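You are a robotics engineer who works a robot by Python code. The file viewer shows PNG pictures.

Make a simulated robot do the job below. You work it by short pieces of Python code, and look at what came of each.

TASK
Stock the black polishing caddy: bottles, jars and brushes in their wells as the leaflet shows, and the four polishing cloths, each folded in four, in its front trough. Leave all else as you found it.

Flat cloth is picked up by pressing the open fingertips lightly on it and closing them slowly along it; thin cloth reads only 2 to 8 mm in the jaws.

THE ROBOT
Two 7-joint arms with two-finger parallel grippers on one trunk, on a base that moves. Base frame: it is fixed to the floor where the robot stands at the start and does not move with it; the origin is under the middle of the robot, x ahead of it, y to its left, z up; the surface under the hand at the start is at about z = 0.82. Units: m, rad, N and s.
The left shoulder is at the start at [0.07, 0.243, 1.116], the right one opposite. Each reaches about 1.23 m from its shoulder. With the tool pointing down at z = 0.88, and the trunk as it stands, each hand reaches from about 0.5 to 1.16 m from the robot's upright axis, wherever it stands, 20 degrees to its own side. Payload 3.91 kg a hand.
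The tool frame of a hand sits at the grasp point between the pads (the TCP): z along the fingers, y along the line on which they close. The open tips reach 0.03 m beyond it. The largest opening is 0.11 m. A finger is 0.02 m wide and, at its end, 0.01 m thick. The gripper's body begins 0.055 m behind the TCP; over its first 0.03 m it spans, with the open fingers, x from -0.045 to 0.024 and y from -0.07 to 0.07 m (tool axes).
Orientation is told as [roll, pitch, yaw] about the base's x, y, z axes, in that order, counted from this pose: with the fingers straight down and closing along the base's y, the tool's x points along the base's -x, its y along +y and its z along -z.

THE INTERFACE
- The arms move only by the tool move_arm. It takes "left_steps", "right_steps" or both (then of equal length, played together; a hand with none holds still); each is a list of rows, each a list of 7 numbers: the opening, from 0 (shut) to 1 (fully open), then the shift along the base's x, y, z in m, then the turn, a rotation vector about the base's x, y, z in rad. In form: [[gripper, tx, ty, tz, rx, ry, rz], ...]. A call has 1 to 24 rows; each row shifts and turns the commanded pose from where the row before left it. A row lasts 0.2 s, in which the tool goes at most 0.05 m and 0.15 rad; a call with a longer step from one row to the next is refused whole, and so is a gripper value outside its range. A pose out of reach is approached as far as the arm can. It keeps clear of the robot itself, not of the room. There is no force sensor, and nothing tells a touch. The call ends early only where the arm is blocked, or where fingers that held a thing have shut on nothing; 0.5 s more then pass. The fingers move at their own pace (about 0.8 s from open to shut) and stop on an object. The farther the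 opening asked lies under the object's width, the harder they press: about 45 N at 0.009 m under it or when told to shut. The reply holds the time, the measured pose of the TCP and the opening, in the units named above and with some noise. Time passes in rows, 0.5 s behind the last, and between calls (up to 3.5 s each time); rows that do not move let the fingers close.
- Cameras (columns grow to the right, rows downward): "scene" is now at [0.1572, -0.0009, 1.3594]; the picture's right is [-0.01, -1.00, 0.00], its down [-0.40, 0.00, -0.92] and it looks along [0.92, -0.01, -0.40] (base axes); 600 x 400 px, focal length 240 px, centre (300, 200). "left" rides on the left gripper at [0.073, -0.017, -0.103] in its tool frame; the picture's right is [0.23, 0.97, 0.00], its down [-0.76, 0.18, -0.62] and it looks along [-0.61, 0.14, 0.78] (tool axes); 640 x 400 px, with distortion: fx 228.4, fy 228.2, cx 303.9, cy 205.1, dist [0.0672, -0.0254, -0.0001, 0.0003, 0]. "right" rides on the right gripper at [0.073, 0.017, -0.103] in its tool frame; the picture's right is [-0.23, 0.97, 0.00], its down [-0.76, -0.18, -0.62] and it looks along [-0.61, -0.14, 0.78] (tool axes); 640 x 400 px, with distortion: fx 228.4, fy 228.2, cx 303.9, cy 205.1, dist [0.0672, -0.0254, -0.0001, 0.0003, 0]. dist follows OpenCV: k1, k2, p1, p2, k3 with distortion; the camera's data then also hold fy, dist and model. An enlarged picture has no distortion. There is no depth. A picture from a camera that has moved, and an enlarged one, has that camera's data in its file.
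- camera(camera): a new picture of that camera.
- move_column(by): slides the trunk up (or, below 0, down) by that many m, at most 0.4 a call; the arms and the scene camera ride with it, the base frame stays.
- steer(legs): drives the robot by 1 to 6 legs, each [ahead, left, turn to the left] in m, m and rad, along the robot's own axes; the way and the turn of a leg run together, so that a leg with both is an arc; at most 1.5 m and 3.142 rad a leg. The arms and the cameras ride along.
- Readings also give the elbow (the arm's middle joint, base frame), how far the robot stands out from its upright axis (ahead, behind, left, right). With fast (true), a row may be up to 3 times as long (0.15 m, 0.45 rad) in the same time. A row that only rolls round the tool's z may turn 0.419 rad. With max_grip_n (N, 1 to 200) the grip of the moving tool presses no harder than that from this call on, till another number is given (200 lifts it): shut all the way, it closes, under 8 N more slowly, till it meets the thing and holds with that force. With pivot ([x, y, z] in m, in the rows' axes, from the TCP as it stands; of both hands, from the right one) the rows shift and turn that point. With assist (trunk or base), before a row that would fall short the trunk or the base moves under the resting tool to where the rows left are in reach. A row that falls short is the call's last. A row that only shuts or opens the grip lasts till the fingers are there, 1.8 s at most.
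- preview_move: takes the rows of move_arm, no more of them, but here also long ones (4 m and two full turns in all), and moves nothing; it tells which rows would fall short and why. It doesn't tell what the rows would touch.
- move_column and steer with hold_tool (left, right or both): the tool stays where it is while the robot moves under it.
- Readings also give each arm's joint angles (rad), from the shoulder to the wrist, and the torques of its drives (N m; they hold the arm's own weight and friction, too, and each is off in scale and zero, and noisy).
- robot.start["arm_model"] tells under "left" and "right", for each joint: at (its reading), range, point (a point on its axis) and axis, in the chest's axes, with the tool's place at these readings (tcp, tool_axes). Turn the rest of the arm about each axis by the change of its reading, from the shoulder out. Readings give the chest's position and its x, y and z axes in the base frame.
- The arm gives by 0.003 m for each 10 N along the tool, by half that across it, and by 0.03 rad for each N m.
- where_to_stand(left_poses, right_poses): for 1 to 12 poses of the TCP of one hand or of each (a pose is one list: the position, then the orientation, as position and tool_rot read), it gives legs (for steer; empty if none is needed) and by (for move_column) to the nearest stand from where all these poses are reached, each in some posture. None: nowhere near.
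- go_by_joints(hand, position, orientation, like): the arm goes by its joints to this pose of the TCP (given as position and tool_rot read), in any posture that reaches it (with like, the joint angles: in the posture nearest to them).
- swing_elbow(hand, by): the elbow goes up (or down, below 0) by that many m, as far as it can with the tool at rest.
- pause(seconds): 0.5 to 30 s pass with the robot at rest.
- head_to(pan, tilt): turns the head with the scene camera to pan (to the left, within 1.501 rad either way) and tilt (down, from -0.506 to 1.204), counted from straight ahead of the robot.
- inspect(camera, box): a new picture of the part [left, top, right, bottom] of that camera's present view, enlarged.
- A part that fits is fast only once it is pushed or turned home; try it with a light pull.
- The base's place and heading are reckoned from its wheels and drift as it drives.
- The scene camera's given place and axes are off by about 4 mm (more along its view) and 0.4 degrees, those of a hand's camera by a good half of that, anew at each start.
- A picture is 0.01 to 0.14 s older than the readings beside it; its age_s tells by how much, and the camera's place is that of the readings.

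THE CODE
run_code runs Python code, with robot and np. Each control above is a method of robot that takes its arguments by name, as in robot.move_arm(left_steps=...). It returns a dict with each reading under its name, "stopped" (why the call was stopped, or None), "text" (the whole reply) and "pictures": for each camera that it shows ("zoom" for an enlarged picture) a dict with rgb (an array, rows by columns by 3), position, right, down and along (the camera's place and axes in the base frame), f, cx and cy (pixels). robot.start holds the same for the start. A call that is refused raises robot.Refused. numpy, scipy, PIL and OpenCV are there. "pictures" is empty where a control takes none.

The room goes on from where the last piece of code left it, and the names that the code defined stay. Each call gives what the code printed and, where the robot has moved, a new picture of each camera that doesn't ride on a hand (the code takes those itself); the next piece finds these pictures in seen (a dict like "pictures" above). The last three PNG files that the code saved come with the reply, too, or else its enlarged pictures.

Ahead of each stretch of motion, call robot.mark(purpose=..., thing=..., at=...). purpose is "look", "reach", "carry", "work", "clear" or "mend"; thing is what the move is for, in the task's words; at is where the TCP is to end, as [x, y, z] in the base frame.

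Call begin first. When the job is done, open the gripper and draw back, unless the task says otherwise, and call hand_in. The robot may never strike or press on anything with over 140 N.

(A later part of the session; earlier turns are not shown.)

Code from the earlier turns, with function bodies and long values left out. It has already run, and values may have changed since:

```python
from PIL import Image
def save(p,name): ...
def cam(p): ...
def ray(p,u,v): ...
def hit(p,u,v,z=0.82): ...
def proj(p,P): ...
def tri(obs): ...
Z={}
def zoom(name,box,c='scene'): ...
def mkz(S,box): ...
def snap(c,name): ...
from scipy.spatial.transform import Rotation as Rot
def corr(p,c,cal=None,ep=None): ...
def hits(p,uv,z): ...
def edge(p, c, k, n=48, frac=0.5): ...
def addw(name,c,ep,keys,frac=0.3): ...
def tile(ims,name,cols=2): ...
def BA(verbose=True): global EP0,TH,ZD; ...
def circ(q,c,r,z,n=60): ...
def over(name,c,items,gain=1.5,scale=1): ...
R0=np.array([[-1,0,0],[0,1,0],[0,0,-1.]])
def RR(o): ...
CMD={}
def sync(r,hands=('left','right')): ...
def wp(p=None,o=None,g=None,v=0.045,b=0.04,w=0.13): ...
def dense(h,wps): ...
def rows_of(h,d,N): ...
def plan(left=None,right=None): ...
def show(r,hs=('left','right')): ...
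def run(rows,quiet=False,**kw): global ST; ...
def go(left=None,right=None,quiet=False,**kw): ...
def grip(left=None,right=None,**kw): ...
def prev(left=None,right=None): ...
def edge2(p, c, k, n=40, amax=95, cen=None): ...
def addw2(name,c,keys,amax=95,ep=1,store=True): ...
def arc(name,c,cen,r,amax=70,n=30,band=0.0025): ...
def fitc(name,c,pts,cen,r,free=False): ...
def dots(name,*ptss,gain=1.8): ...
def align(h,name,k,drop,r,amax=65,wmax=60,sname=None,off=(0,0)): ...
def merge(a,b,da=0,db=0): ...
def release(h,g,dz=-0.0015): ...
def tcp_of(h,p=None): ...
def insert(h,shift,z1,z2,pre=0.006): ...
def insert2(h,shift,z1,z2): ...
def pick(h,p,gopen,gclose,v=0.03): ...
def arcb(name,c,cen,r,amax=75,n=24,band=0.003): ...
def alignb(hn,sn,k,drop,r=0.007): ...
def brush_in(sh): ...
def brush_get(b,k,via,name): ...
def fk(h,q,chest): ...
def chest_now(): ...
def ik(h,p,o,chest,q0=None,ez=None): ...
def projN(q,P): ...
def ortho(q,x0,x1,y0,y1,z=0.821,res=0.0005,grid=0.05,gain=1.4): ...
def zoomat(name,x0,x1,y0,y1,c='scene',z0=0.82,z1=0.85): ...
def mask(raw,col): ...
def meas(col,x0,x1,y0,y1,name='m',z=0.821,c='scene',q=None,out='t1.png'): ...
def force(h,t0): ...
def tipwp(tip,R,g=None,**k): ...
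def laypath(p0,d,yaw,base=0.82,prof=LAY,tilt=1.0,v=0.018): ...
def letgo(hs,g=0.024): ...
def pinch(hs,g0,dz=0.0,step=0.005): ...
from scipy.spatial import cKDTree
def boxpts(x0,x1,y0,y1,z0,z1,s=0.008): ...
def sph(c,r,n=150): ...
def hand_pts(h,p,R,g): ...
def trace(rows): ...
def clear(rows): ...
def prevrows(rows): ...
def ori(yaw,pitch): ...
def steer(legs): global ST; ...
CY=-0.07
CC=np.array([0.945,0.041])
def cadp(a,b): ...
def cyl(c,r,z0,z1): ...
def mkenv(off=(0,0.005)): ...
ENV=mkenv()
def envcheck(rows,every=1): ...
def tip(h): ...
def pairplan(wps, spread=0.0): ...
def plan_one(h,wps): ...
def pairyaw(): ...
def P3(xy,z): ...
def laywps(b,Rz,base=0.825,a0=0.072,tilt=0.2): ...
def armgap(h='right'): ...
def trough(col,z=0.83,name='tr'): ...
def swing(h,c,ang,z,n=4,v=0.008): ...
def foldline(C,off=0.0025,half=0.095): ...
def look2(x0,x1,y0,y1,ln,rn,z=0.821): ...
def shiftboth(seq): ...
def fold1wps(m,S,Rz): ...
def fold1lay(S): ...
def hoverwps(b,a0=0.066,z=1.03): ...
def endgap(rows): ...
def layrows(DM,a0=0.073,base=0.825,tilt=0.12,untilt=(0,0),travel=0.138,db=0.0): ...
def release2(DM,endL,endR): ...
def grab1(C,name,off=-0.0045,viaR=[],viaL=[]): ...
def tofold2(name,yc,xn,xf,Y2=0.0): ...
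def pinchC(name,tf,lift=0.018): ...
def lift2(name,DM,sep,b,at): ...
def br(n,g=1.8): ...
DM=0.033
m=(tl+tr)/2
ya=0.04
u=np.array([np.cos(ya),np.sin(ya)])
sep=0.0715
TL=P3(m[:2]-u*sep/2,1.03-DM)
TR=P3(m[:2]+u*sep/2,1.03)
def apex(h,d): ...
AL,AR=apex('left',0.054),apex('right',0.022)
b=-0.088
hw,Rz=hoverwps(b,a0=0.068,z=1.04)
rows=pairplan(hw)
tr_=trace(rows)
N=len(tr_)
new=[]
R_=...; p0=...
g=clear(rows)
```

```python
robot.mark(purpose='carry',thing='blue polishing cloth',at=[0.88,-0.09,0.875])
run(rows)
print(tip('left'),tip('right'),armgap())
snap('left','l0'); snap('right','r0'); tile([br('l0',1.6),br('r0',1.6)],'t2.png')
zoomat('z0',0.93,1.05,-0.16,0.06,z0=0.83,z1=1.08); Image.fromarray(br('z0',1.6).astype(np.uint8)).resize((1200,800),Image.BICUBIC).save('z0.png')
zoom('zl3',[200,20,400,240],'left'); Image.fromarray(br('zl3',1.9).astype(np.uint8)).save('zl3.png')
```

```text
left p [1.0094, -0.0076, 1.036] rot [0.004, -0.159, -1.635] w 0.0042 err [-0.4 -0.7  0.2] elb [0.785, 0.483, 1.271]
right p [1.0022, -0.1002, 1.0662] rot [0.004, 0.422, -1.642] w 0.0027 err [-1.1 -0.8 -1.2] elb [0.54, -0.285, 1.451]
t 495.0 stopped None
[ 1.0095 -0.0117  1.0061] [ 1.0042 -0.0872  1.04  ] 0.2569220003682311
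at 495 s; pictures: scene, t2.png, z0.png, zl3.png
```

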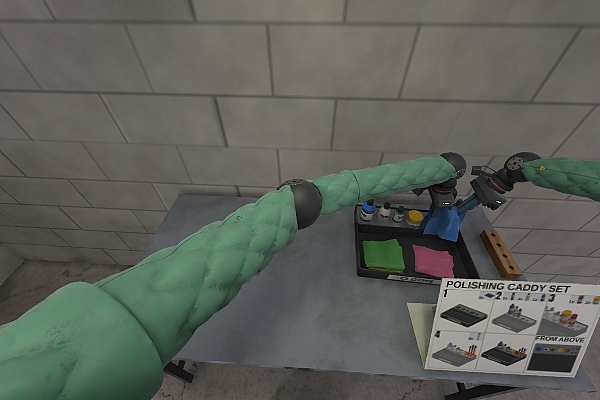

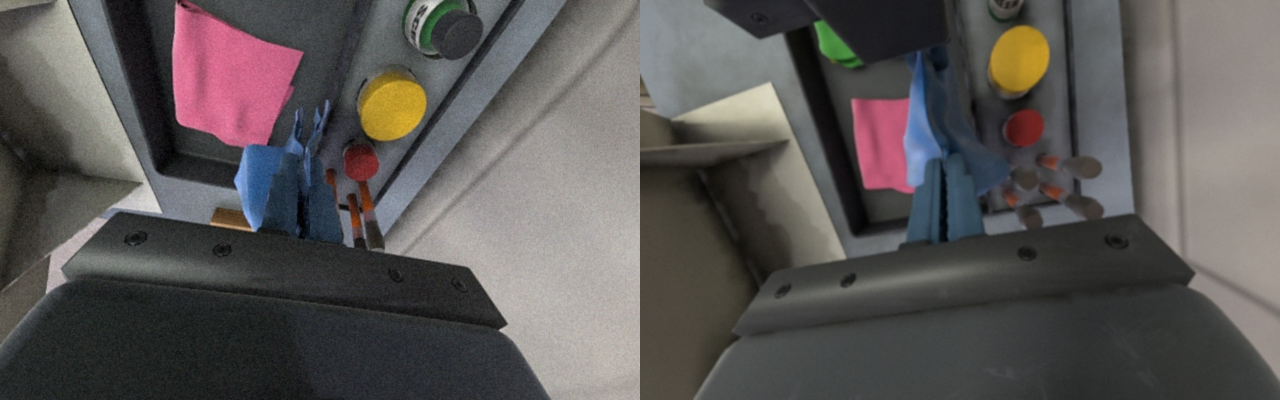

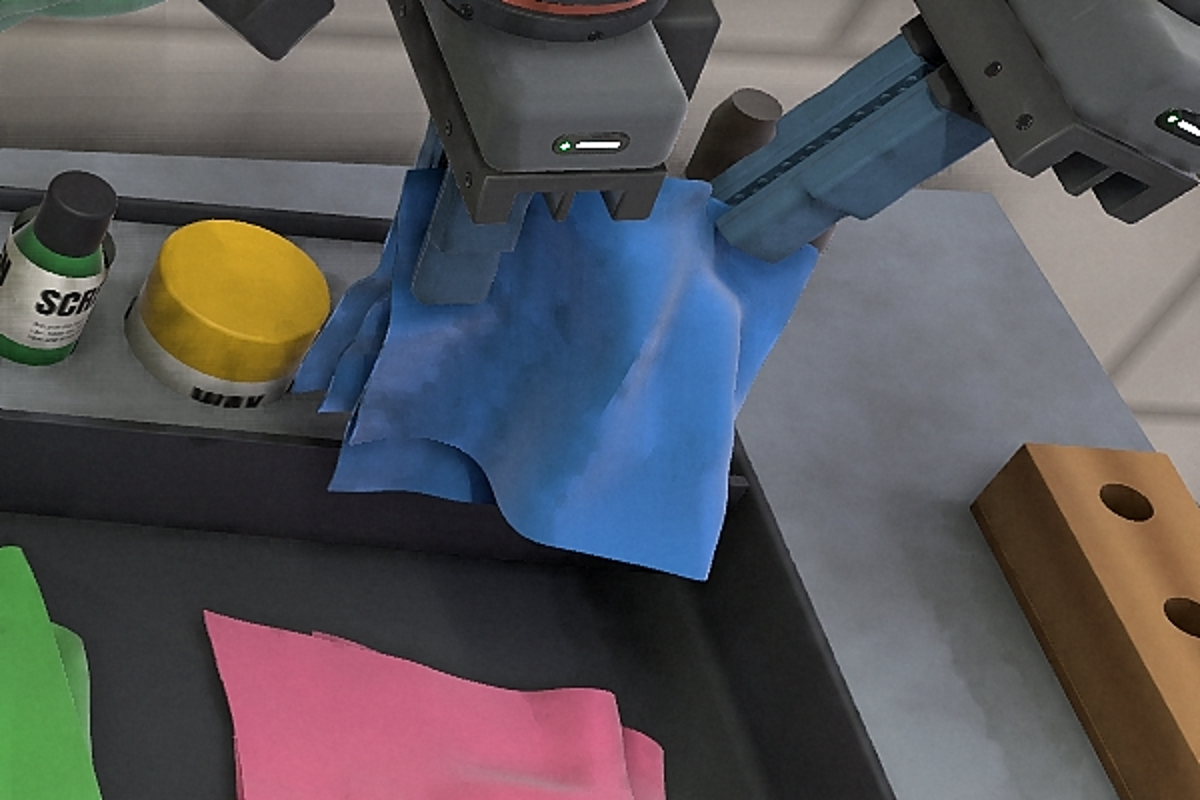

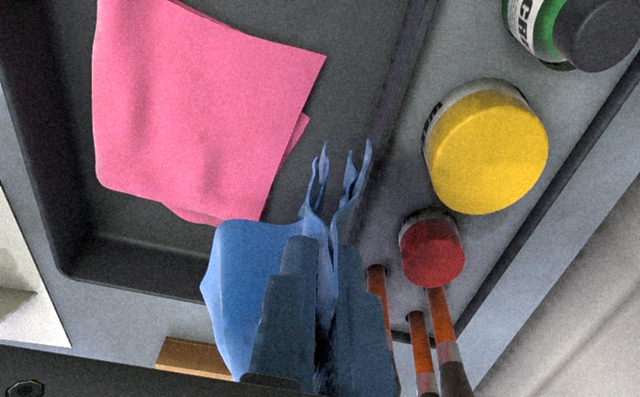

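```python
zoom('zr3',[230,30,400,230],'right'); Image.fromarray(br('zr3',1.7).astype(np.uint8)).save('zr3.png')
qs,ql,qr=corr(Z['z0'],'scene'),corr(Z['zl3'],'left'),corr(Z['zr3'],'right')
def ab(X): 
    ea=np.array([np.cos(CY),np.sin(CY)]); eb=np.array([-np.sin(CY),np.cos(CY)]); return np.round([(X[:2]-CC)@ea,(X[:2]-CC)@eb,X[2]],3)
for nm,o in dict(nearcrease=[(qs,353.5,289),(ql,201,289)],nearinner=[(qs,165,245),(ql,326,141)],farinner=[(qs,160,205),(ql,351,150)],farouter=[(qs,147,195),(ql,369,139)],nearouter=[(qs,175,222),(ql,315,157)]).items():
    X,e=tri(o); print(nm,ab(X),e)
print(ab(tip('left')),ab(tip('right')))
```

```text
nearcrease [ 0.01  -0.143  0.934] [array([-1.2,  0.6]), array([0.1, 1.3])]
nearinner [ 0.067 -0.054  0.893] [array([-1.2,  0. ]), array([-0.5,  1.4])]
farinner [ 0.078 -0.043  0.922] [array([-1.4,  0. ]), array([-0.7,  1.8])]
farouter [ 0.084 -0.035  0.924] [array([-1.5, -0. ]), array([-0.8,  1.9])]
nearouter [ 0.061 -0.048  0.925] [array([-0.4,  0. ]), array([-0.2,  0.5])]
[ 0.068 -0.048  1.006] [ 0.068 -0.124  1.04 ]
at 495 s; pictures: zr3.png
```

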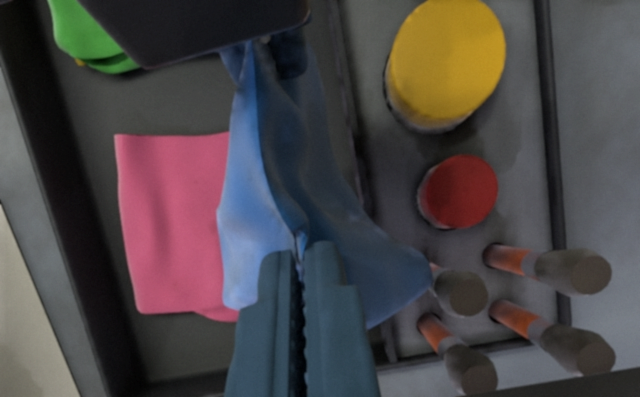

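```python
for nm,o in dict(fc1=[(qs,410,125),(qr,430,268)],fc2=[(qs,410,125),(qr,368,328)],nc=[(qs,353.5,289),(qr,225,305)],nc2=[(qs,353.5,289),(qr,218,215)]).items():
    X,e=tri(o); print(nm,ab(X),e)
def layrows2(profR,profL,base,db,v=0.014):
    from scipy.interpolate import PchipInterpolator
    from scipy.spatial.transform import Slerp
    eb=np.array([-np.sin(CY),np.cos(CY),0]); ax=-eb
    B={h:(tip(h)[:2]-CC)@eb[:2]+db for h in CMD}; W_={}
    for h,prof in (('left',profL),('right',profR)):
        W_[h]=[]
        for a,H,th,e in prof:
            R=Rot.from_rotvec(ax*th)*CMD[h]['R']; p=P3(cadp(a,B[h]+e),base+H); W_[h].append((p-0.03*(R.as_matrix()@R0[:,2]),R))
    Pr=np.array([CMD['right']['p']]+[w[0] for w in W_['right']]); seg=np.linalg.norm(np.diff(Pr,axis=0),axis=1); seg[0]*=0.7; t=np.r_[0,np.cumsum(seg)]
    N=int(np.ceil(t[-1]/v))+1; w=np.ones(N); w[0]=w[-1]=0.5; ts=np.clip(np.cumsum(w)/w.sum()*t[-1],0,t[-1]); out={}
    for h in W_:
        f=PchipInterpolator(t,np.array([CMD[h]['p']]+[w[0] for w in W_[h]])); sl=Slerp(t,Rot.concatenate([CMD[h]['R']]+[w[1] for w in W_[h]]))
        p0,R_=CMD[h]['p'],CMD[h]['R']; out[h]=[]
        for x in ts:
            p,R=f(x),sl(x); out[h].append([CMD[h]['g']]+list(map(float,p-p0))+list(map(float,(R*R_.inv()).as_rotvec()))); p0,R_=p,R
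    return out
pR_=[(0.076,0.140,0.20,0),(0.074,0.112,0.27,0),(0.062,0.102,0.27,0),(0.022,0.096,0.25,0),(-0.018,0.064,0.2,0),(-0.053,0.027,0.14,0),(-0.066,0.012,0.11,0)]
pL_=[(0.082,0.110,0.20,0),(0.074,0.084,0.27,0),(0.064,0.074,0.27,0),(0.034,0.066,0.25,0),(0.005,0.041,0.2,0),(-0.023,0.018,0.14,0),(-0.034,0.013,0.11,0)]
rows=layrows2(pR_,pL_,0.836,0.010); g=clear(rows); envcheck(rows); prevrows(rows); print(endgap(rows))
for i,st in enumerate(trace(rows)):
    T={h:st[h][0]+0.03*(st[h][1].as_matrix()@R0[:,2]) for h in st}
    A={h:st[h][0]+(0.03-d)*(st[h][1].as_matrix()@R0[:,2]) for h,d in (('left',0.054),('right',0.022))}
    P=np.vstack([hand_pts(h,*st[h]) for h in rows])
    print(i,ab(T['left']),ab(T['right']),round(np.linalg.norm(T['left']-T['right']),3),round(np.linalg.norm(A['left']-A['right']),3),round(ENV['items'].query(P)[0].min(),3),round(endgap({h:v[:i+1] for h,v in rows.items()}),3))
```

```text
fc1 [ 0.098 -0.152  1.013] [array([-34.5, -17.8]), array([-29.8,  49.9])]
fc2 [ 0.082 -0.158  1.017] [array([-11.9,  -3.3]), array([-5.9, 16.2])]
nc [ 0.01  -0.143  0.935] [array([-0.7, -0.2]), array([-0.2,  0.7])]
nc2 [ 0.009 -0.113  0.95 ] [array([-38. , -17.9]), array([-16.5,  40.5])]
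n 19 hand gap [0.023 0.023 0.023 0.023 0.022 0.021 0.021 0.022 0.023 0.023 0.022 0.023 0.022 0.02  0.018 0.015 0.013 0.009 0.008] lowest 0.8427
walls min 0.016 at row 18 last 0.016
items min 0.034 at row 3 last 0.106
leaf min 0.076 at row 18 last 0.076
every row is in reach
0.0644349721607405
0 [ 0.072 -0.046  0.996] [ 0.07  -0.121  1.029] 0.083 0.093 0.054 0.251
1 [ 0.077 -0.042  0.976] [ 0.073 -0.117  1.008] 0.082 0.093 0.042 0.234
2 [ 0.08  -0.039  0.958] [ 0.075 -0.115  0.989] 0.082 0.093 0.039 0.217
3 [ 0.082 -0.038  0.943] [ 0.076 -0.114  0.973] 0.082 0.093 0.034 0.201
4 [ 0.079 -0.038  0.93 ] [ 0.076 -0.114  0.959] 0.081 0.094 0.034 0.188
5 [ 0.073 -0.038  0.919] [ 0.073 -0.114  0.947] 0.081 0.094 0.037 0.176
6 [ 0.064 -0.038  0.91 ] [ 0.062 -0.114  0.938] 0.081 0.094 0.034 0.166
7 [ 0.054 -0.038  0.907] [ 0.049 -0.114  0.936] 0.081 0.093 0.037 0.159
8 [ 0.043 -0.038  0.905] [ 0.034 -0.114  0.934] 0.082 0.093 0.045 0.151
9 [ 0.033 -0.038  0.902] [ 0.021 -0.114  0.932] 0.082 0.093 0.054 0.144
10 [ 0.025 -0.038  0.896] [ 0.009 -0.114  0.925] 0.083 0.094 0.061 0.136
11 [ 0.017 -0.038  0.888] [-0.002 -0.114  0.916] 0.083 0.094 0.069 0.126
12 [ 0.009 -0.038  0.881] [-0.013 -0.114  0.905] 0.082 0.095 0.078 0.115
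13 [ 0.001 -0.038  0.874] [-0.023 -0.114  0.895] 0.082 0.096 0.087 0.106
14 [-0.007 -0.038  0.867] [-0.033 -0.114  0.885] 0.082 0.097 0.095 0.096
15 [-0.014 -0.038  0.86 ] [-0.043 -0.114  0.875] 0.082 0.098 0.098 0.087
16 [-0.022 -0.038  0.854] [-0.052 -0.114  0.864] 0.082 0.099 0.1 0.078
17 [-0.03  -0.038  0.851] [-0.061 -0.114  0.853] 0.082 0.102 0.104 0.069
18 [-0.034 -0.038  0.849] [-0.066 -0.114  0.848] 0.082 0.103 0.106 0.064
at 495 s; pictures: scene
```

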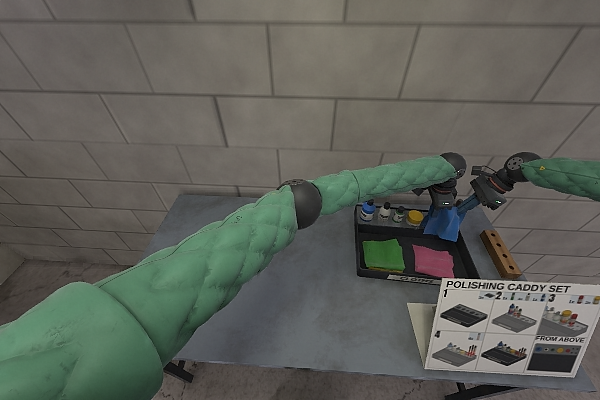

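```python
pR_=[(0.076,0.140,0.20,0),(0.074,0.112,0.27,0),(0.062,0.102,0.27,0),(0.022,0.096,0.26,0),(-0.016,0.069,0.23,0),(-0.046,0.042,0.19,0),(-0.057,0.034,0.17,0)]
pL_=[(0.082,0.110,0.20,0),(0.074,0.084,0.27,0),(0.064,0.074,0.27,0),(0.034,0.066,0.26,0),(0.003,0.042,0.23,0),(-0.024,0.019,0.19,0),(-0.034,0.013,0.17,0)]
rows=layrows2(pR_,pL_,0.836,0.010)
# lean the left hand back about its apex in the second half
tr_=trace(rows); N=len(tr_); p0,R_=CMD['left']['p'].copy(),CMD['left']['R']; new=[]
for i,st in enumerate(tr_):
    p,R,g=st['left']; k=np.clip((i-0.55*N)/(0.4*N),0,1)
    ax=R.as_matrix()@R0[:,1]; A=p-0.024*(R.as_matrix()@R0[:,2])
    R2=Rot.from_rotvec(-ax*0.04*k)*R; p2=A+0.024*(R2.as_matrix()@R0[:,2])
    new.append([g]+list(map(float,p2-p0))+list(map(float,(R2*R_.inv()).as_rotvec()))); p0,R_=p2,R2
rows['left']=new
g=clear(rows); envcheck(rows); prevrows(rows)
for i,st in enumerate(trace(rows)):
    T={h:st[h][0]+0.03*(st[h][1].as_matrix()@R0[:,2]) for h in st}
    A={h:st[h][0]+(0.03-d)*(st[h][1].as_matrix()@R0[:,2]) for h,d in (('left',0.054),('right',0.022))}
    P=np.vstack([hand_pts(h,*st[h]) for h in rows])
    print(i,ab(T['left']),ab(T['right']),round(np.linalg.norm(T['left']-T['right']),3),round(np.linalg.norm(A['left']-A['right']),3),round(ENV['items'].query(P)[0].min(),3),round(endgap({h:v[:i+1] for h,v in rows.items()}),3))
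```

```text
n 18 hand gap [0.023 0.023 0.023 0.023 0.022 0.021 0.021 0.022 0.023 0.023 0.023 0.023 0.024 0.024 0.024 0.023 0.021 0.021] lowest 0.8456
walls min 0.028 at row 17 last 0.028
items min 0.034 at row 4 last 0.112
leaf min 0.069 at row 17 last 0.069
every row is in reach
0 [ 0.072 -0.046  0.996] [ 0.07  -0.121  1.029] 0.083 0.093 0.054 0.251
1 [ 0.077 -0.042  0.977] [ 0.073 -0.117  1.009] 0.082 0.093 0.042 0.234
2 [ 0.08  -0.039  0.96 ] [ 0.075 -0.115  0.991] 0.082 0.093 0.039 0.218
3 [ 0.082 -0.038  0.945] [ 0.076 -0.114  0.975] 0.082 0.093 0.034 0.202
4 [ 0.08  -0.038  0.931] [ 0.076 -0.114  0.96 ] 0.081 0.094 0.034 0.19
5 [ 0.074 -0.038  0.92 ] [ 0.074 -0.114  0.948] 0.081 0.094 0.036 0.178
6 [ 0.066 -0.038  0.911] [ 0.064 -0.114  0.939] 0.081 0.094 0.035 0.167
7 [ 0.056 -0.038  0.907] [ 0.052 -0.114  0.936] 0.081 0.093 0.036 0.16
8 [ 0.046 -0.038  0.905] [ 0.038 -0.114  0.934] 0.082 0.093 0.044 0.152
9 [ 0.036 -0.038  0.903] [ 0.024 -0.114  0.933] 0.082 0.093 0.053 0.145
10 [ 0.026 -0.038  0.898] [ 0.012 -0.114  0.928] 0.083 0.094 0.061 0.137
11 [ 0.017 -0.038  0.891] [ 0.001 -0.114  0.92 ] 0.082 0.094 0.068 0.127
12 [ 0.008 -0.039  0.883] [-0.01  -0.114  0.91 ] 0.082 0.094 0.077 0.116
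13 [-0.001 -0.039  0.875] [-0.02  -0.114  0.901] 0.082 0.094 0.087 0.106
14 [-0.01  -0.039  0.867] [-0.03  -0.114  0.892] 0.081 0.095 0.095 0.097
15 [-0.019 -0.04   0.859] [-0.04  -0.114  0.883] 0.081 0.095 0.104 0.087
16 [-0.029 -0.04   0.852] [-0.051 -0.114  0.874] 0.08 0.095 0.11 0.078
17 [-0.034 -0.04   0.849] [-0.057 -0.114  0.87 ] 0.08 0.096 0.112 0.074
at 495 s; pictures: scene
```

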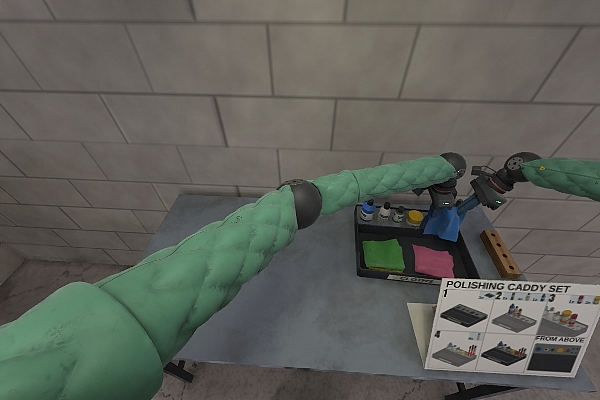

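```python
LR=rows
robot.mark(purpose='carry',thing='blue polishing cloth',at=[0.875,-0.08,0.897])
run({h:v[:10] for h,v in LR.items()})
print(armgap())
snap('left','l0'); snap('right','r0'); tile([br('l0',1.6),br('r0',1.6)],'t2.png')
zoomat('z0',0.88,1.05,-0.16,0.06,z0=0.83,z1=0.96); Image.fromarray(br('z0',1.6).astype(np.uint8)).resize((1200,800),Image.BICUBIC).save('z0.png')
zoom('zl3',[200,40,460,240],'left'); Image.fromarray(br('zl3',1.9).astype(np.uint8)).save('zl3.png')
```

```text
left p [0.9699, 0.0056, 0.9319] rot [0.262, -0.154, -1.682] w 0.0042 err [-0.9 -0.3  0.6] elb [0.776, 0.518, 1.219]
right p [0.9521, -0.0861, 0.959] rot [0.283, 0.408, -1.529] w 0.0027 err [-1.3 -0.2 -0. ] elb [0.504, -0.297, 1.418]
t 498.5 stopped None
0.14056910399760544
at 499 s; pictures: scene, t2.png, z0.png, zl3.png
```

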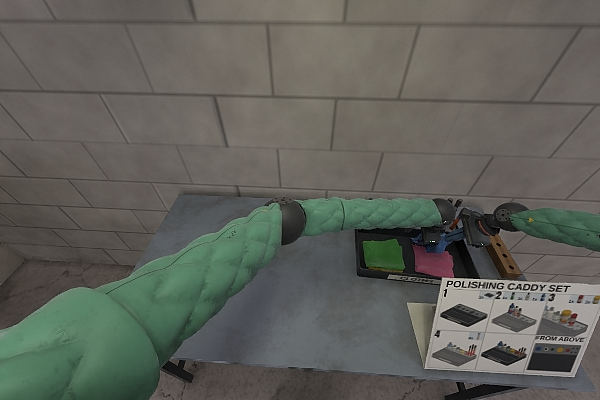

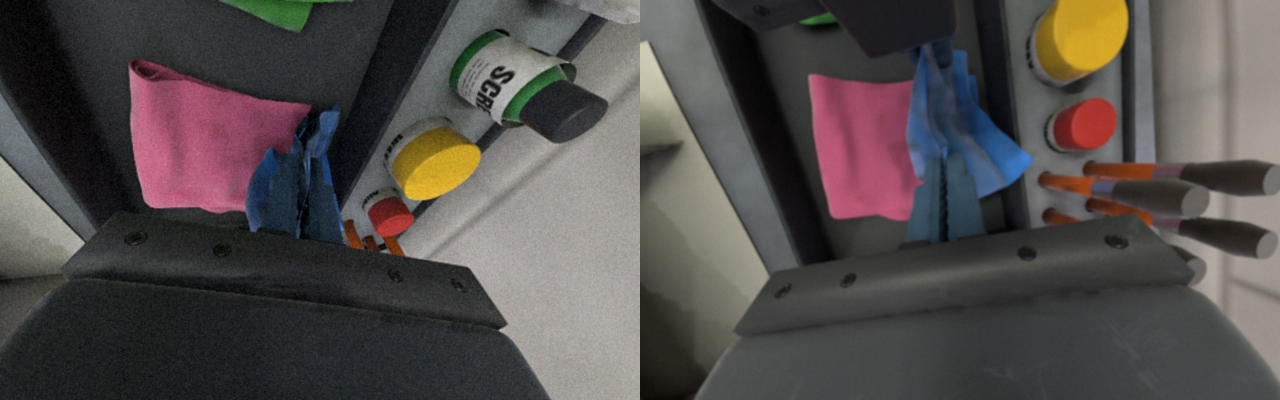

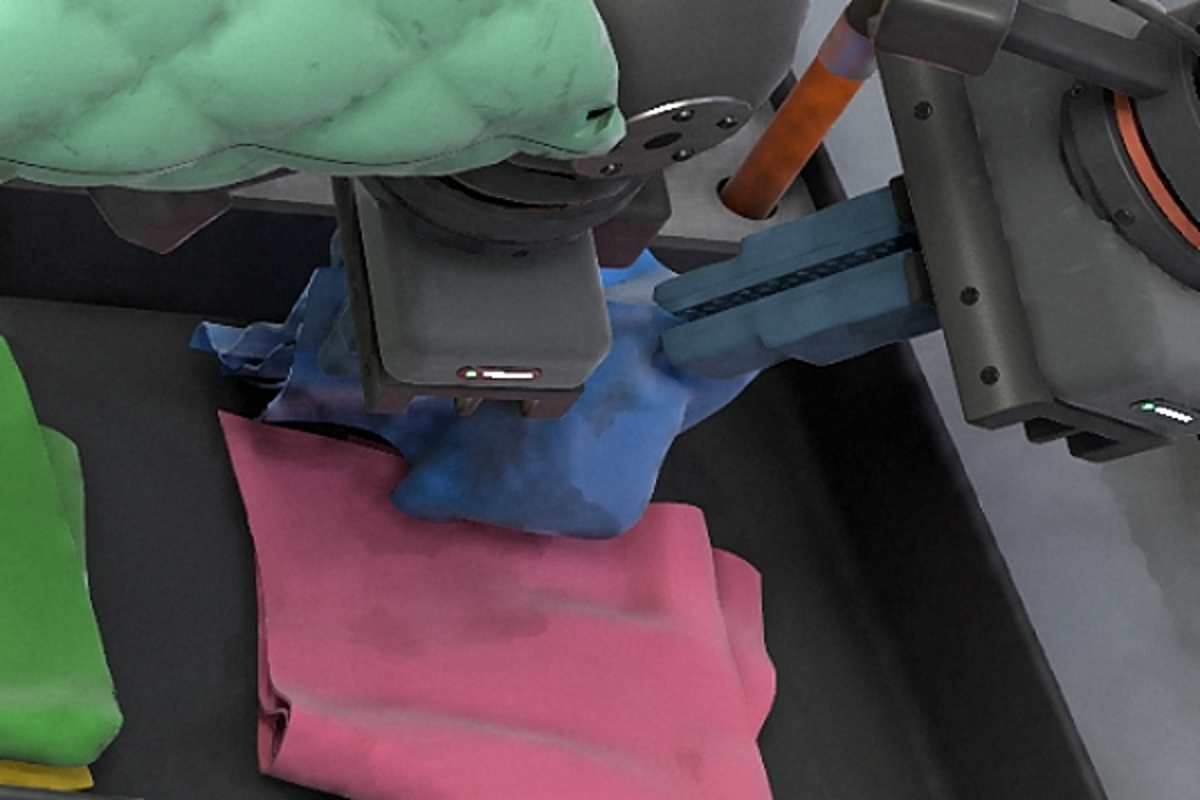

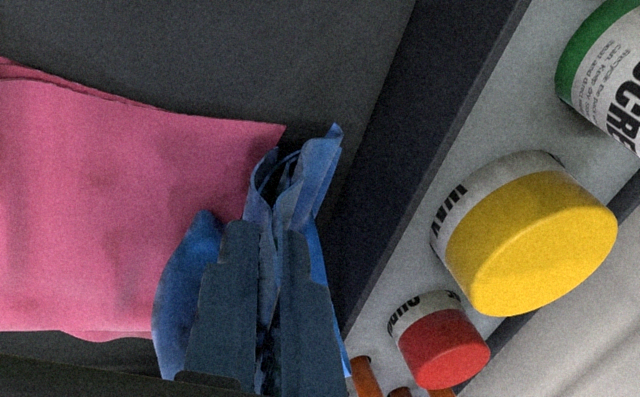

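```python
run({h:v[10:] for h,v in LR.items()})
print(armgap())
snap('left','l0'); snap('right','r0'); tile([br('l0',1.6),br('r0',1.6)],'t2.png')
zoomat('z0',0.85,1.05,-0.16,0.06,z0=0.83,z1=0.92); Image.fromarray(br('z0',1.6).astype(np.uint8)).resize((1200,800),Image.BICUBIC).save('z0.png')
zoom('zl3',[220,60,480,260],'left'); zoom('zr3',[230,20,480,240],'right'); tile([br('zl3',1.9),br('zr3',1.7)],'t1.png')
```

```text
left p [0.9023, 0.0096, 0.8789] rot [0.175, -0.195, -1.677] w 0.0042 err [-1.4 -0.   0.5] elb [0.755, 0.534, 1.174]
right p [0.8737, -0.081, 0.8971] rot [0.183, 0.419, -1.569] w 0.0027 err [-1.  -0.6  0.1] elb [0.485, -0.302, 1.406]
t 500.6 stopped None
0.0688059866314415
at 501 s; pictures: scene, zl3.png, zr3.png, t1.png
```

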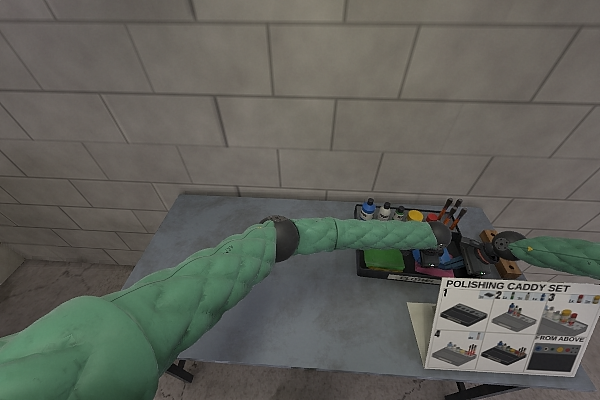

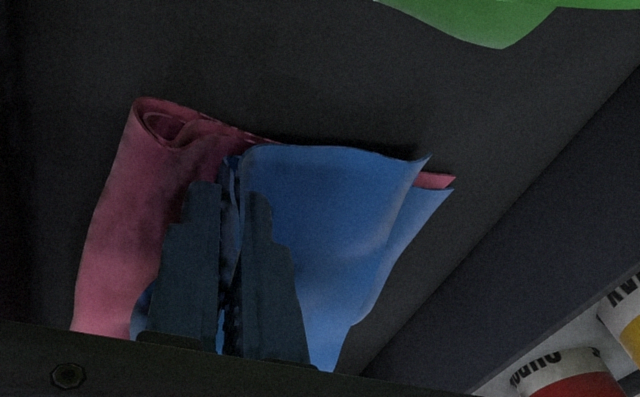

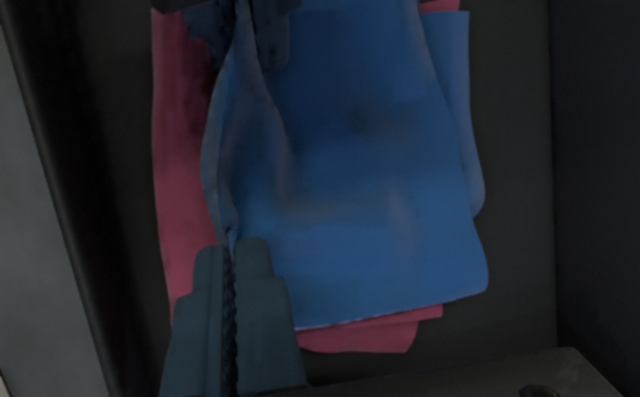

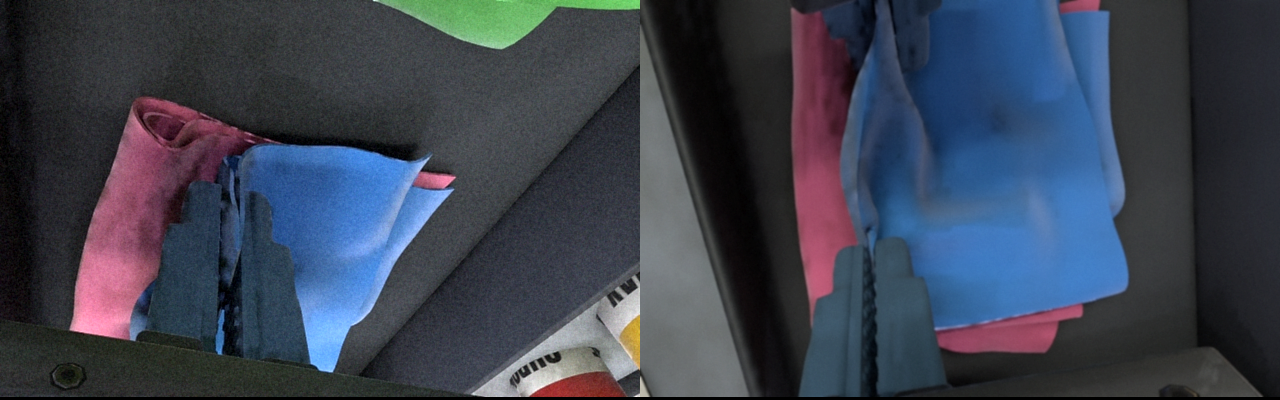

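```python
ea=np.array([np.cos(CY),np.sin(CY),0])
pre={'left':[[0.022/0.11,0,0,0.002,0,0,0],[0.022/0.11,0,0,0.001,0,0,0],[0.022/0.11,0,0,0.001,0,0,0]],'right':[[0.018/0.11,0,0,0.001,0,0,0],[0.018/0.11,0,0,0.0005,0,0,0],[0.018/0.11,0,0,0.0005,0,0,0]]}
import copy
keep={h:dict(CMD[h]) for h in CMD}
for h in CMD:
    CMD[h]=dict(keep[h]); CMD[h]['p']=keep[h]['p']+np.sum([x[1:4] for x in pre[h]],0); CMD[h]['g']=pre[h][-1][0]
pl,pr=CMD['left']['p'],CMD['right']['p']
a=plan(left=[wp(pl-ea*0.033+[0,0.002,0.018],v=0.011,b=0.008),wp(pl-ea*0.042+[0,0.010,0.065],v=0.016,b=0.02),wp([0.86,0.10,1.03],v=0.035,b=0.05),wp([0.84,0.30,1.08],ori(-1.45,0),0.05,v=0.04)])
b_=plan(right=[wp(pr-ea*0.010+[0,-0.004,0.020],v=0.008,b=0.005),wp(pr-ea*0.012+[0,-0.012,0.07],v=0.018,b=0.02),wp([0.875,-0.13,1.06],v=0.035,b=0.04),wp([0.88,-0.17,1.16],ori(-1.57,0.25),0.05,v=0.03)])
rel=merge(a,b_); g=clear(rel); envcheck(rel); prevrows(rel)
print([round(endgap({h:v[:i+1] for h,v in rel.items()}),3) for i in range(len(rel['left']))])
for h in CMD: CMD[h]=keep[h]
```

```text
n 16 hand gap [0.021 0.022 0.024 0.029 0.033 0.039 0.053 0.084 0.119 0.155 0.19  0.231 0.272 0.305 0.334 0.349] lowest 0.8503
walls min 0.012 at row 4 last 0.175
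items min 0.119 at row 0 last 0.193
leaf min 0.046 at row 7 last 0.128
every row is in reach
[np.float64(0.075), np.float64(0.077), np.float64(0.079), np.float64(0.085), np.float64(0.094), np.float64(0.105), np.float64(0.122), np.float64(0.146), np.float64(0.171), np.float64(0.197), np.float64(0.226), np.float64(0.253), np.float64(0.279), np.float64(0.292), np.float64(0.292), np.float64(0.292)]
at 501 s; pictures: scene
```

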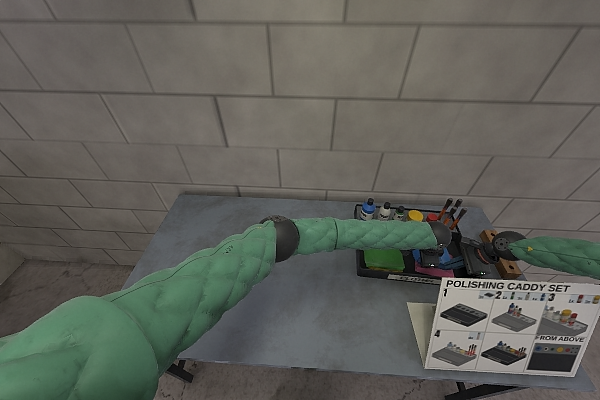

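```python
robot.mark(purpose='clear',thing='blue polishing cloth',at=[0.88,-0.17,1.16])
run({h:pre[h]+rel[h] for h in pre})
snap('left','l0'); snap('right','r0'); tile([br('l0',1.6),br('r0',1.6)],'t2.png')
cs,P=trough('blue',z=0.845)
Image.fromarray(br('tr',1.6).astype(np.uint8)).resize((1200,800),Image.BICUBIC).save('tr.png')
```

```text
left p [0.8386, 0.2995, 1.0808] rot [0.0, 0.002, -1.45] w 0.0502 err [-1.4 -0.5  0.8] elb [0.81, 0.805, 1.247]
right p [0.8791, -0.1707, 1.1594] rot [0.002, 0.25, -1.571] w 0.0496 err [-0.9 -0.7 -0.6] elb [0.393, -0.326, 1.461]
t 505.0 stopped None
blue corners NR FR FL NL [[0.878, -0.109], [0.983, -0.11], [0.973, 0.024], [0.876, 0.0245]] centroid [ 0.9267 -0.0458] area 0.0153 rect [144. 128.] 89.7
at 505 s; pictures: scene, t2.png, t1.png, tr.png
```

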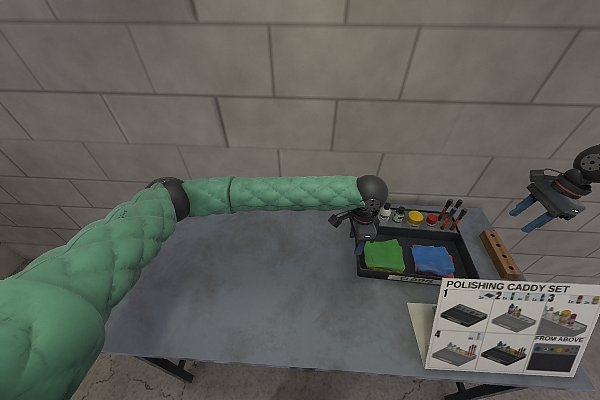

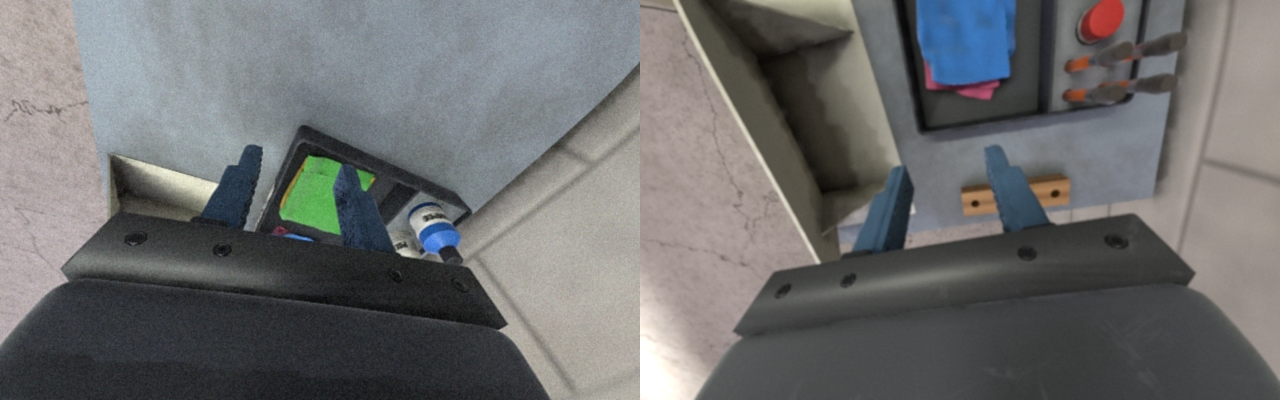

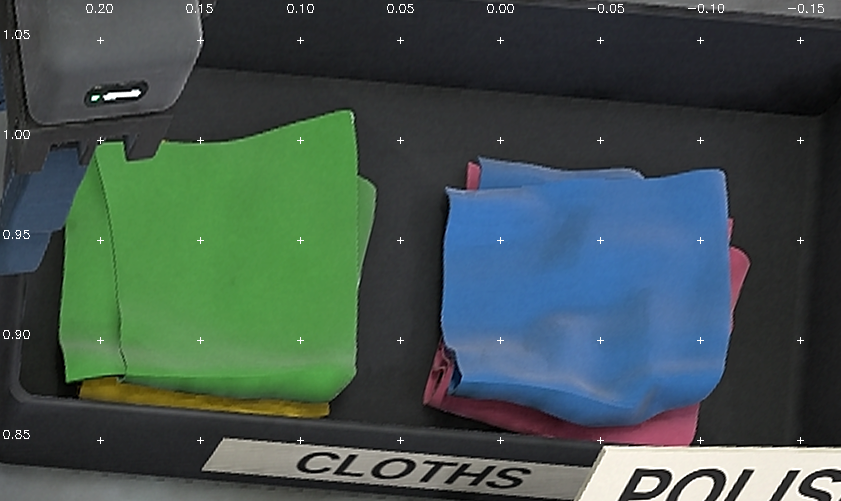

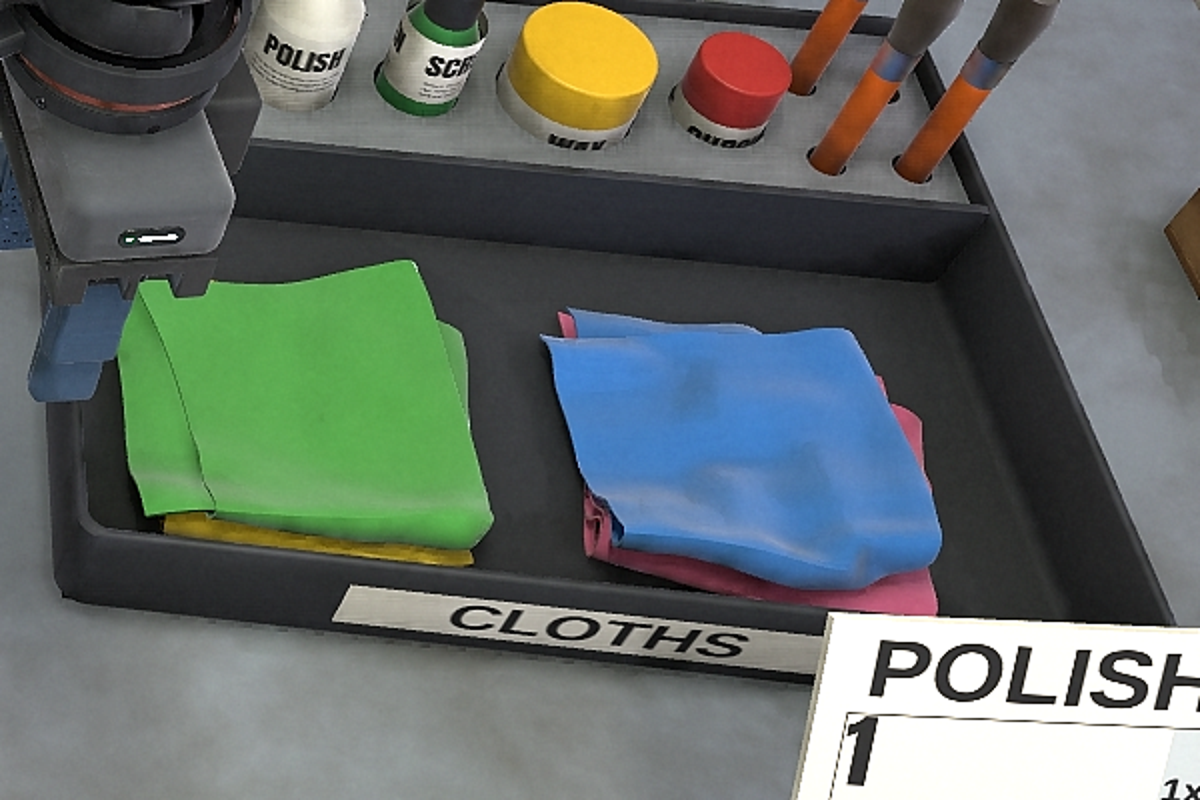

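```python
zoomat('z0',0.85,1.01,-0.14,0.05,z0=0.83,z1=0.87); Image.fromarray(br('z0',1.6).astype(np.uint8)).resize((1200,800),Image.BICUBIC).save('z0.png')
zoom('zr3',[260,0,410,110],'right'); Image.fromarray(br('zr3',1.7).astype(np.uint8)).save('zr3.png')
zoom('z1',[420,270,600,390]); Image.fromarray(br('z1',1.2).astype(np.uint8)).resize((1200,800),Image.BICUBIC).save('z1.png')
```

```text
at 505 s; pictures: z0.png, zr3.png, z1.png
```

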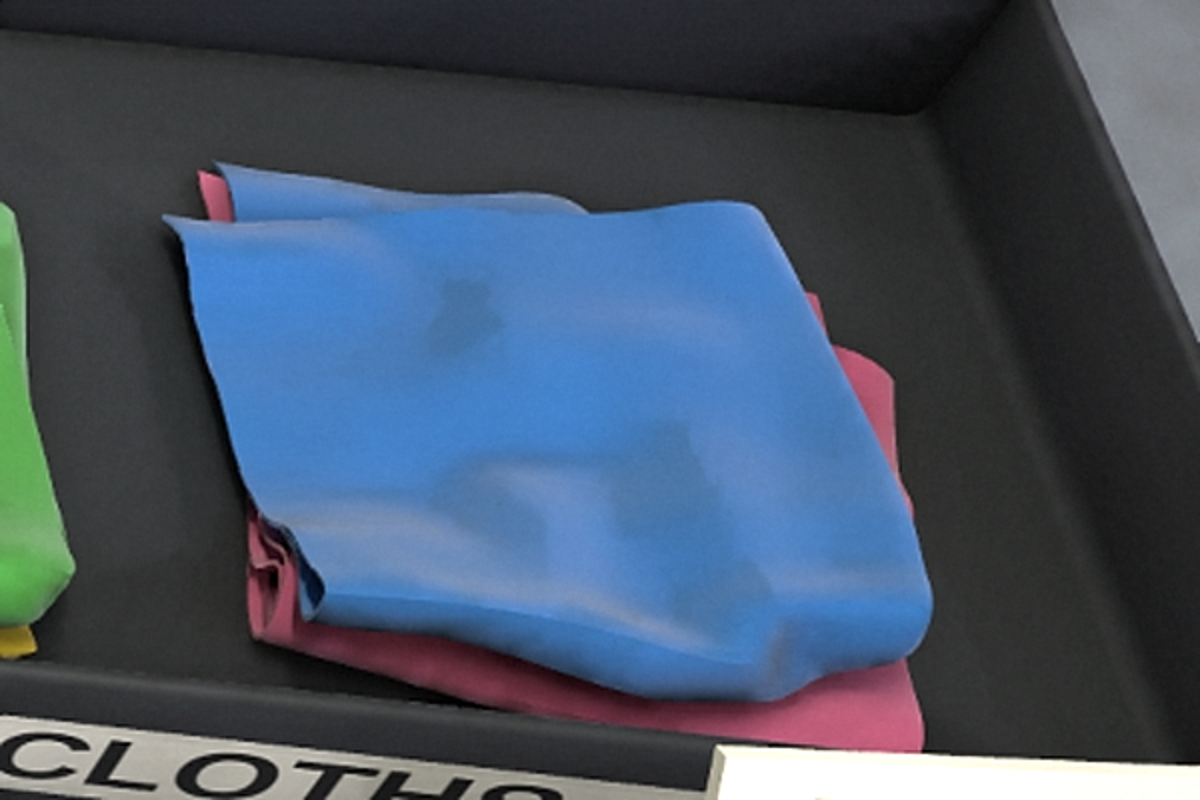

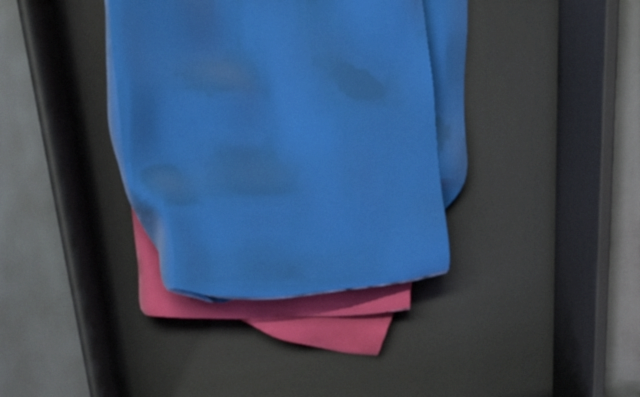

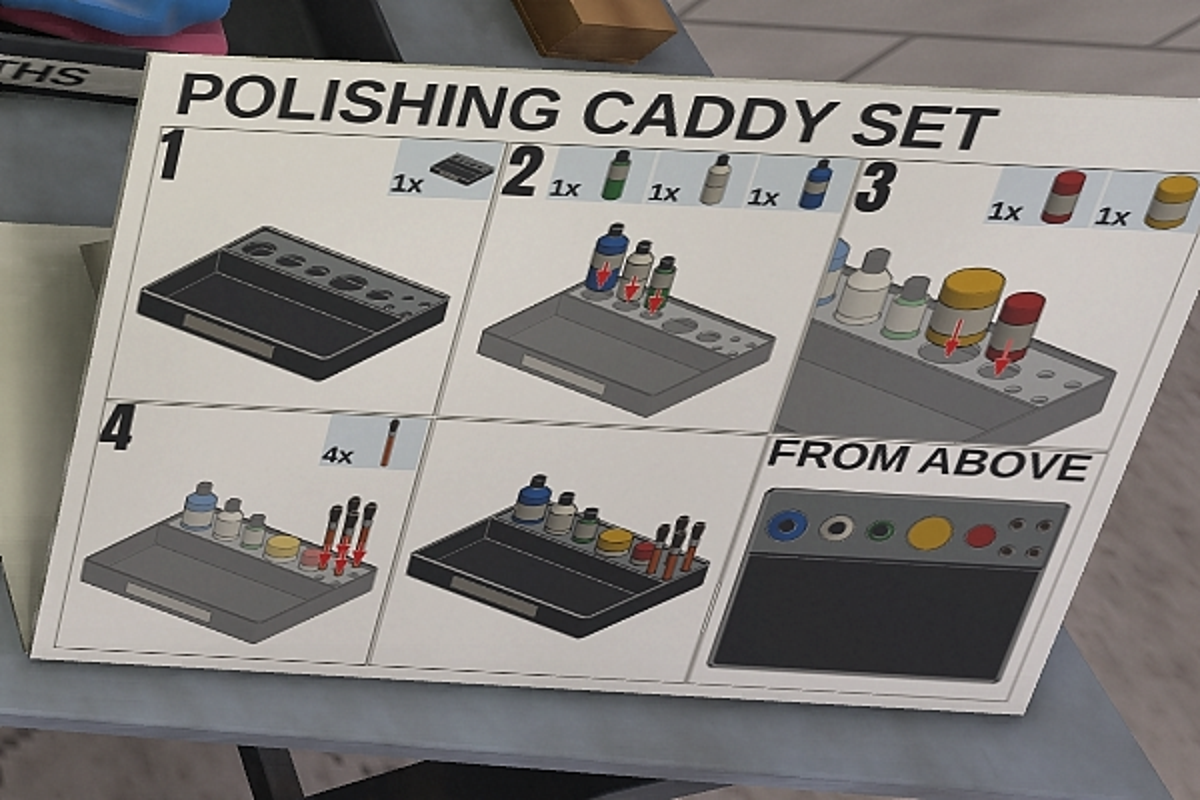

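```python
qs,qr=corr(Z['z0'],'scene'),corr(Z['zr3'],'right'); print(qs['position'],qr['position'])
for nm,o in dict(farR=[(qs,378,103),(qr,449,271)],nearR=[(qs,463,310),(qr,167,288)],pinkFR=[(qs,409,147),(qr,410,309)],pinkLow=[(qs,446,190),(qr,379,354)],lobe=[(qs,290,102),(qr,455,200)]).items():
    X,e=tri(o); print(nm,X.round(3),e)
zoom('zr4',[255,0,395,90],'right')
zoom('zl4',[250,140,400,250],'left'); Image.fromarray(br('zl4',1.8).astype(np.uint8)).save('zl4.png')
q2=zoomat('z2',0.86,0.93,-0.02,0.05,z0=0.825,z1=0.87); Image.fromarray(br('z2',1.8).astype(np.uint8)).resize((1200,800),Image.BICUBIC).save('z2.png')
ims=[ortho(q,0.84,1.02,-0.15,0.05,z=0.845,res=0.0004,grid=0.02,gain=1.6)[0] for q in (qs,qr)]; Image.fromarray(np.hstack(ims)).save('t1.png')
```

```text
[0.4028 0.4509 1.6708] [ 0.8945 -0.1251  1.2769]
farR [ 0.982 -0.111  0.847] [array([1.2, 1.2]), array([ 1.3, -1.4])]
nearR [ 0.863 -0.091  0.87 ] [array([1.2, 0.9]), array([ 0.7, -1.2])]
pinkFR [ 0.965 -0.122  0.838] [array([0.3, 0.3]), array([ 0.3, -0.3])]
pinkLow [ 0.95  -0.138  0.826] [array([-0.2, -0.2]), array([-0.1,  0.2])]
lobe [ 0.993 -0.083  0.828] [array([3.5, 3.8]), array([ 4.1, -4.4])]
at 505 s; pictures: zl4.png, z2.png, t1.png
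```

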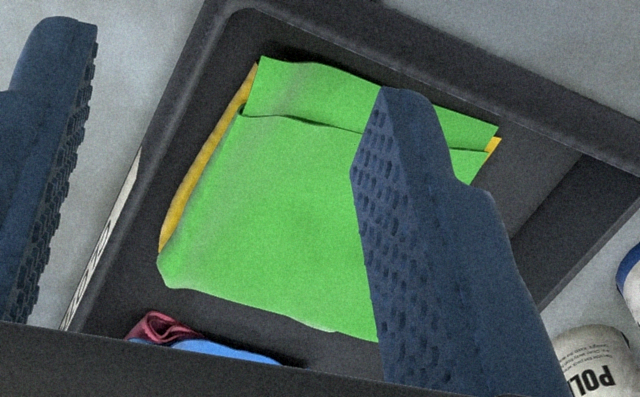

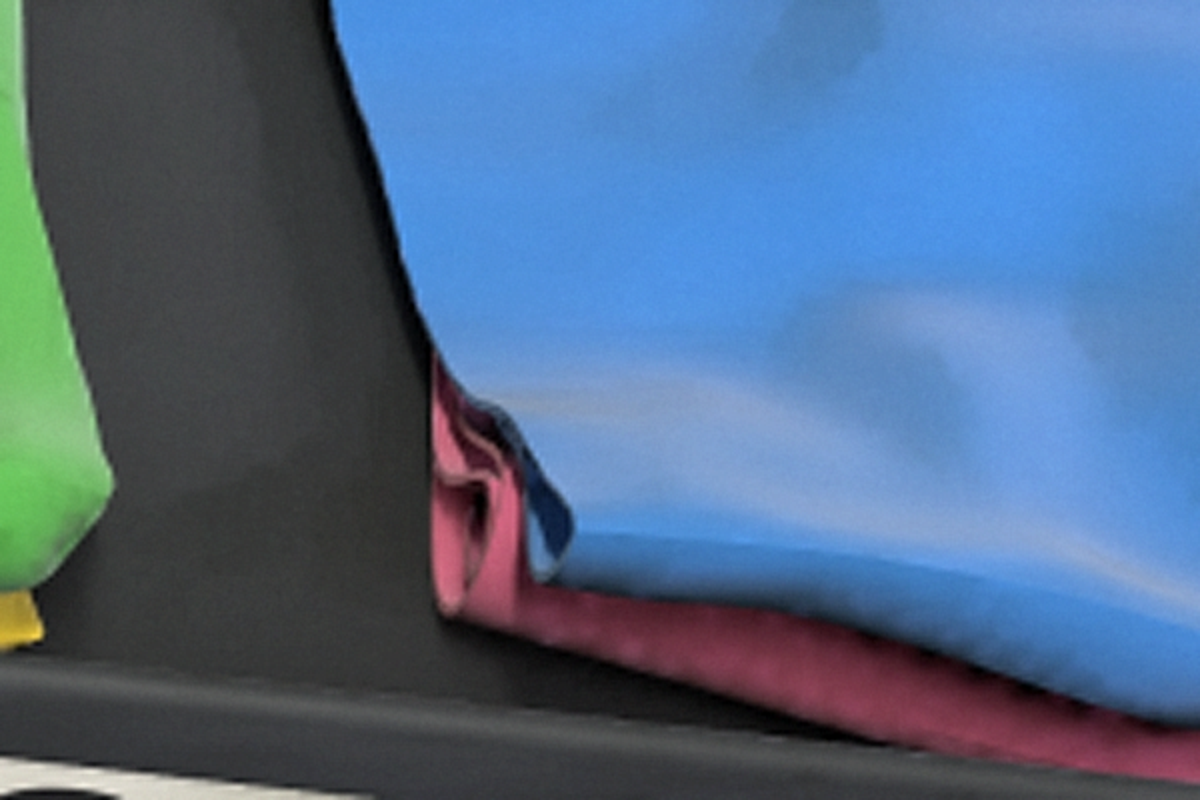

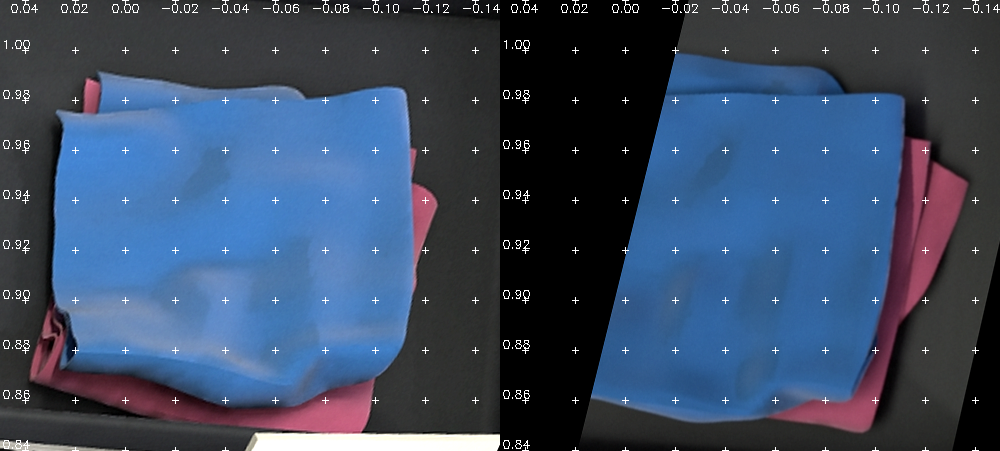

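```python
rows=plan([wp([0.77,0.42,1.13],None,0.11,v=0.035)],[wp([0.86,-0.17,1.22],None,0.11,v=0.03)]); envcheck(rows); prevrows(rows); print(endgap(rows))
robot.mark(purpose='clear',thing='polishing caddy',at=[0.77,0.42,1.13])
run(rows)
zoomat('z0',0.82,1.24,-0.22,0.27,z0=0.82,z1=1.02); Image.fromarray(br('z0',1.5).astype(np.uint8)).resize((1200,800),Image.BICUBIC).save('z0.png')
zoomat('z1',1.05,1.2,-0.2,0.25,z0=0.86,z1=1.02); Image.fromarray(br('z1',1.5).astype(np.uint8)).resize((1200,800),Image.BICUBIC).save('z1.png')
```

```text
walls min 0.183 at row 0 last 0.275
items min 0.197 at row 0 last 0.235
leaf min 0.121 at row 2 last 0.127
every row is in reach
0.3363458521605891
left p [0.7687, 0.421, 1.131] rot [0.005, -0.002, -1.45] w 0.11 err [-1.3  1.   1. ] elb [0.776, 0.923, 1.265]
right p [0.8588, -0.1696, 1.2204] rot [0.0, 0.251, -1.571] w 0.11 err [-1.2  0.4  0.4] elb [0.364, -0.329, 1.464]
t 507.3 stopped None
at 507 s; pictures: scene, z0.png, z1.png
```

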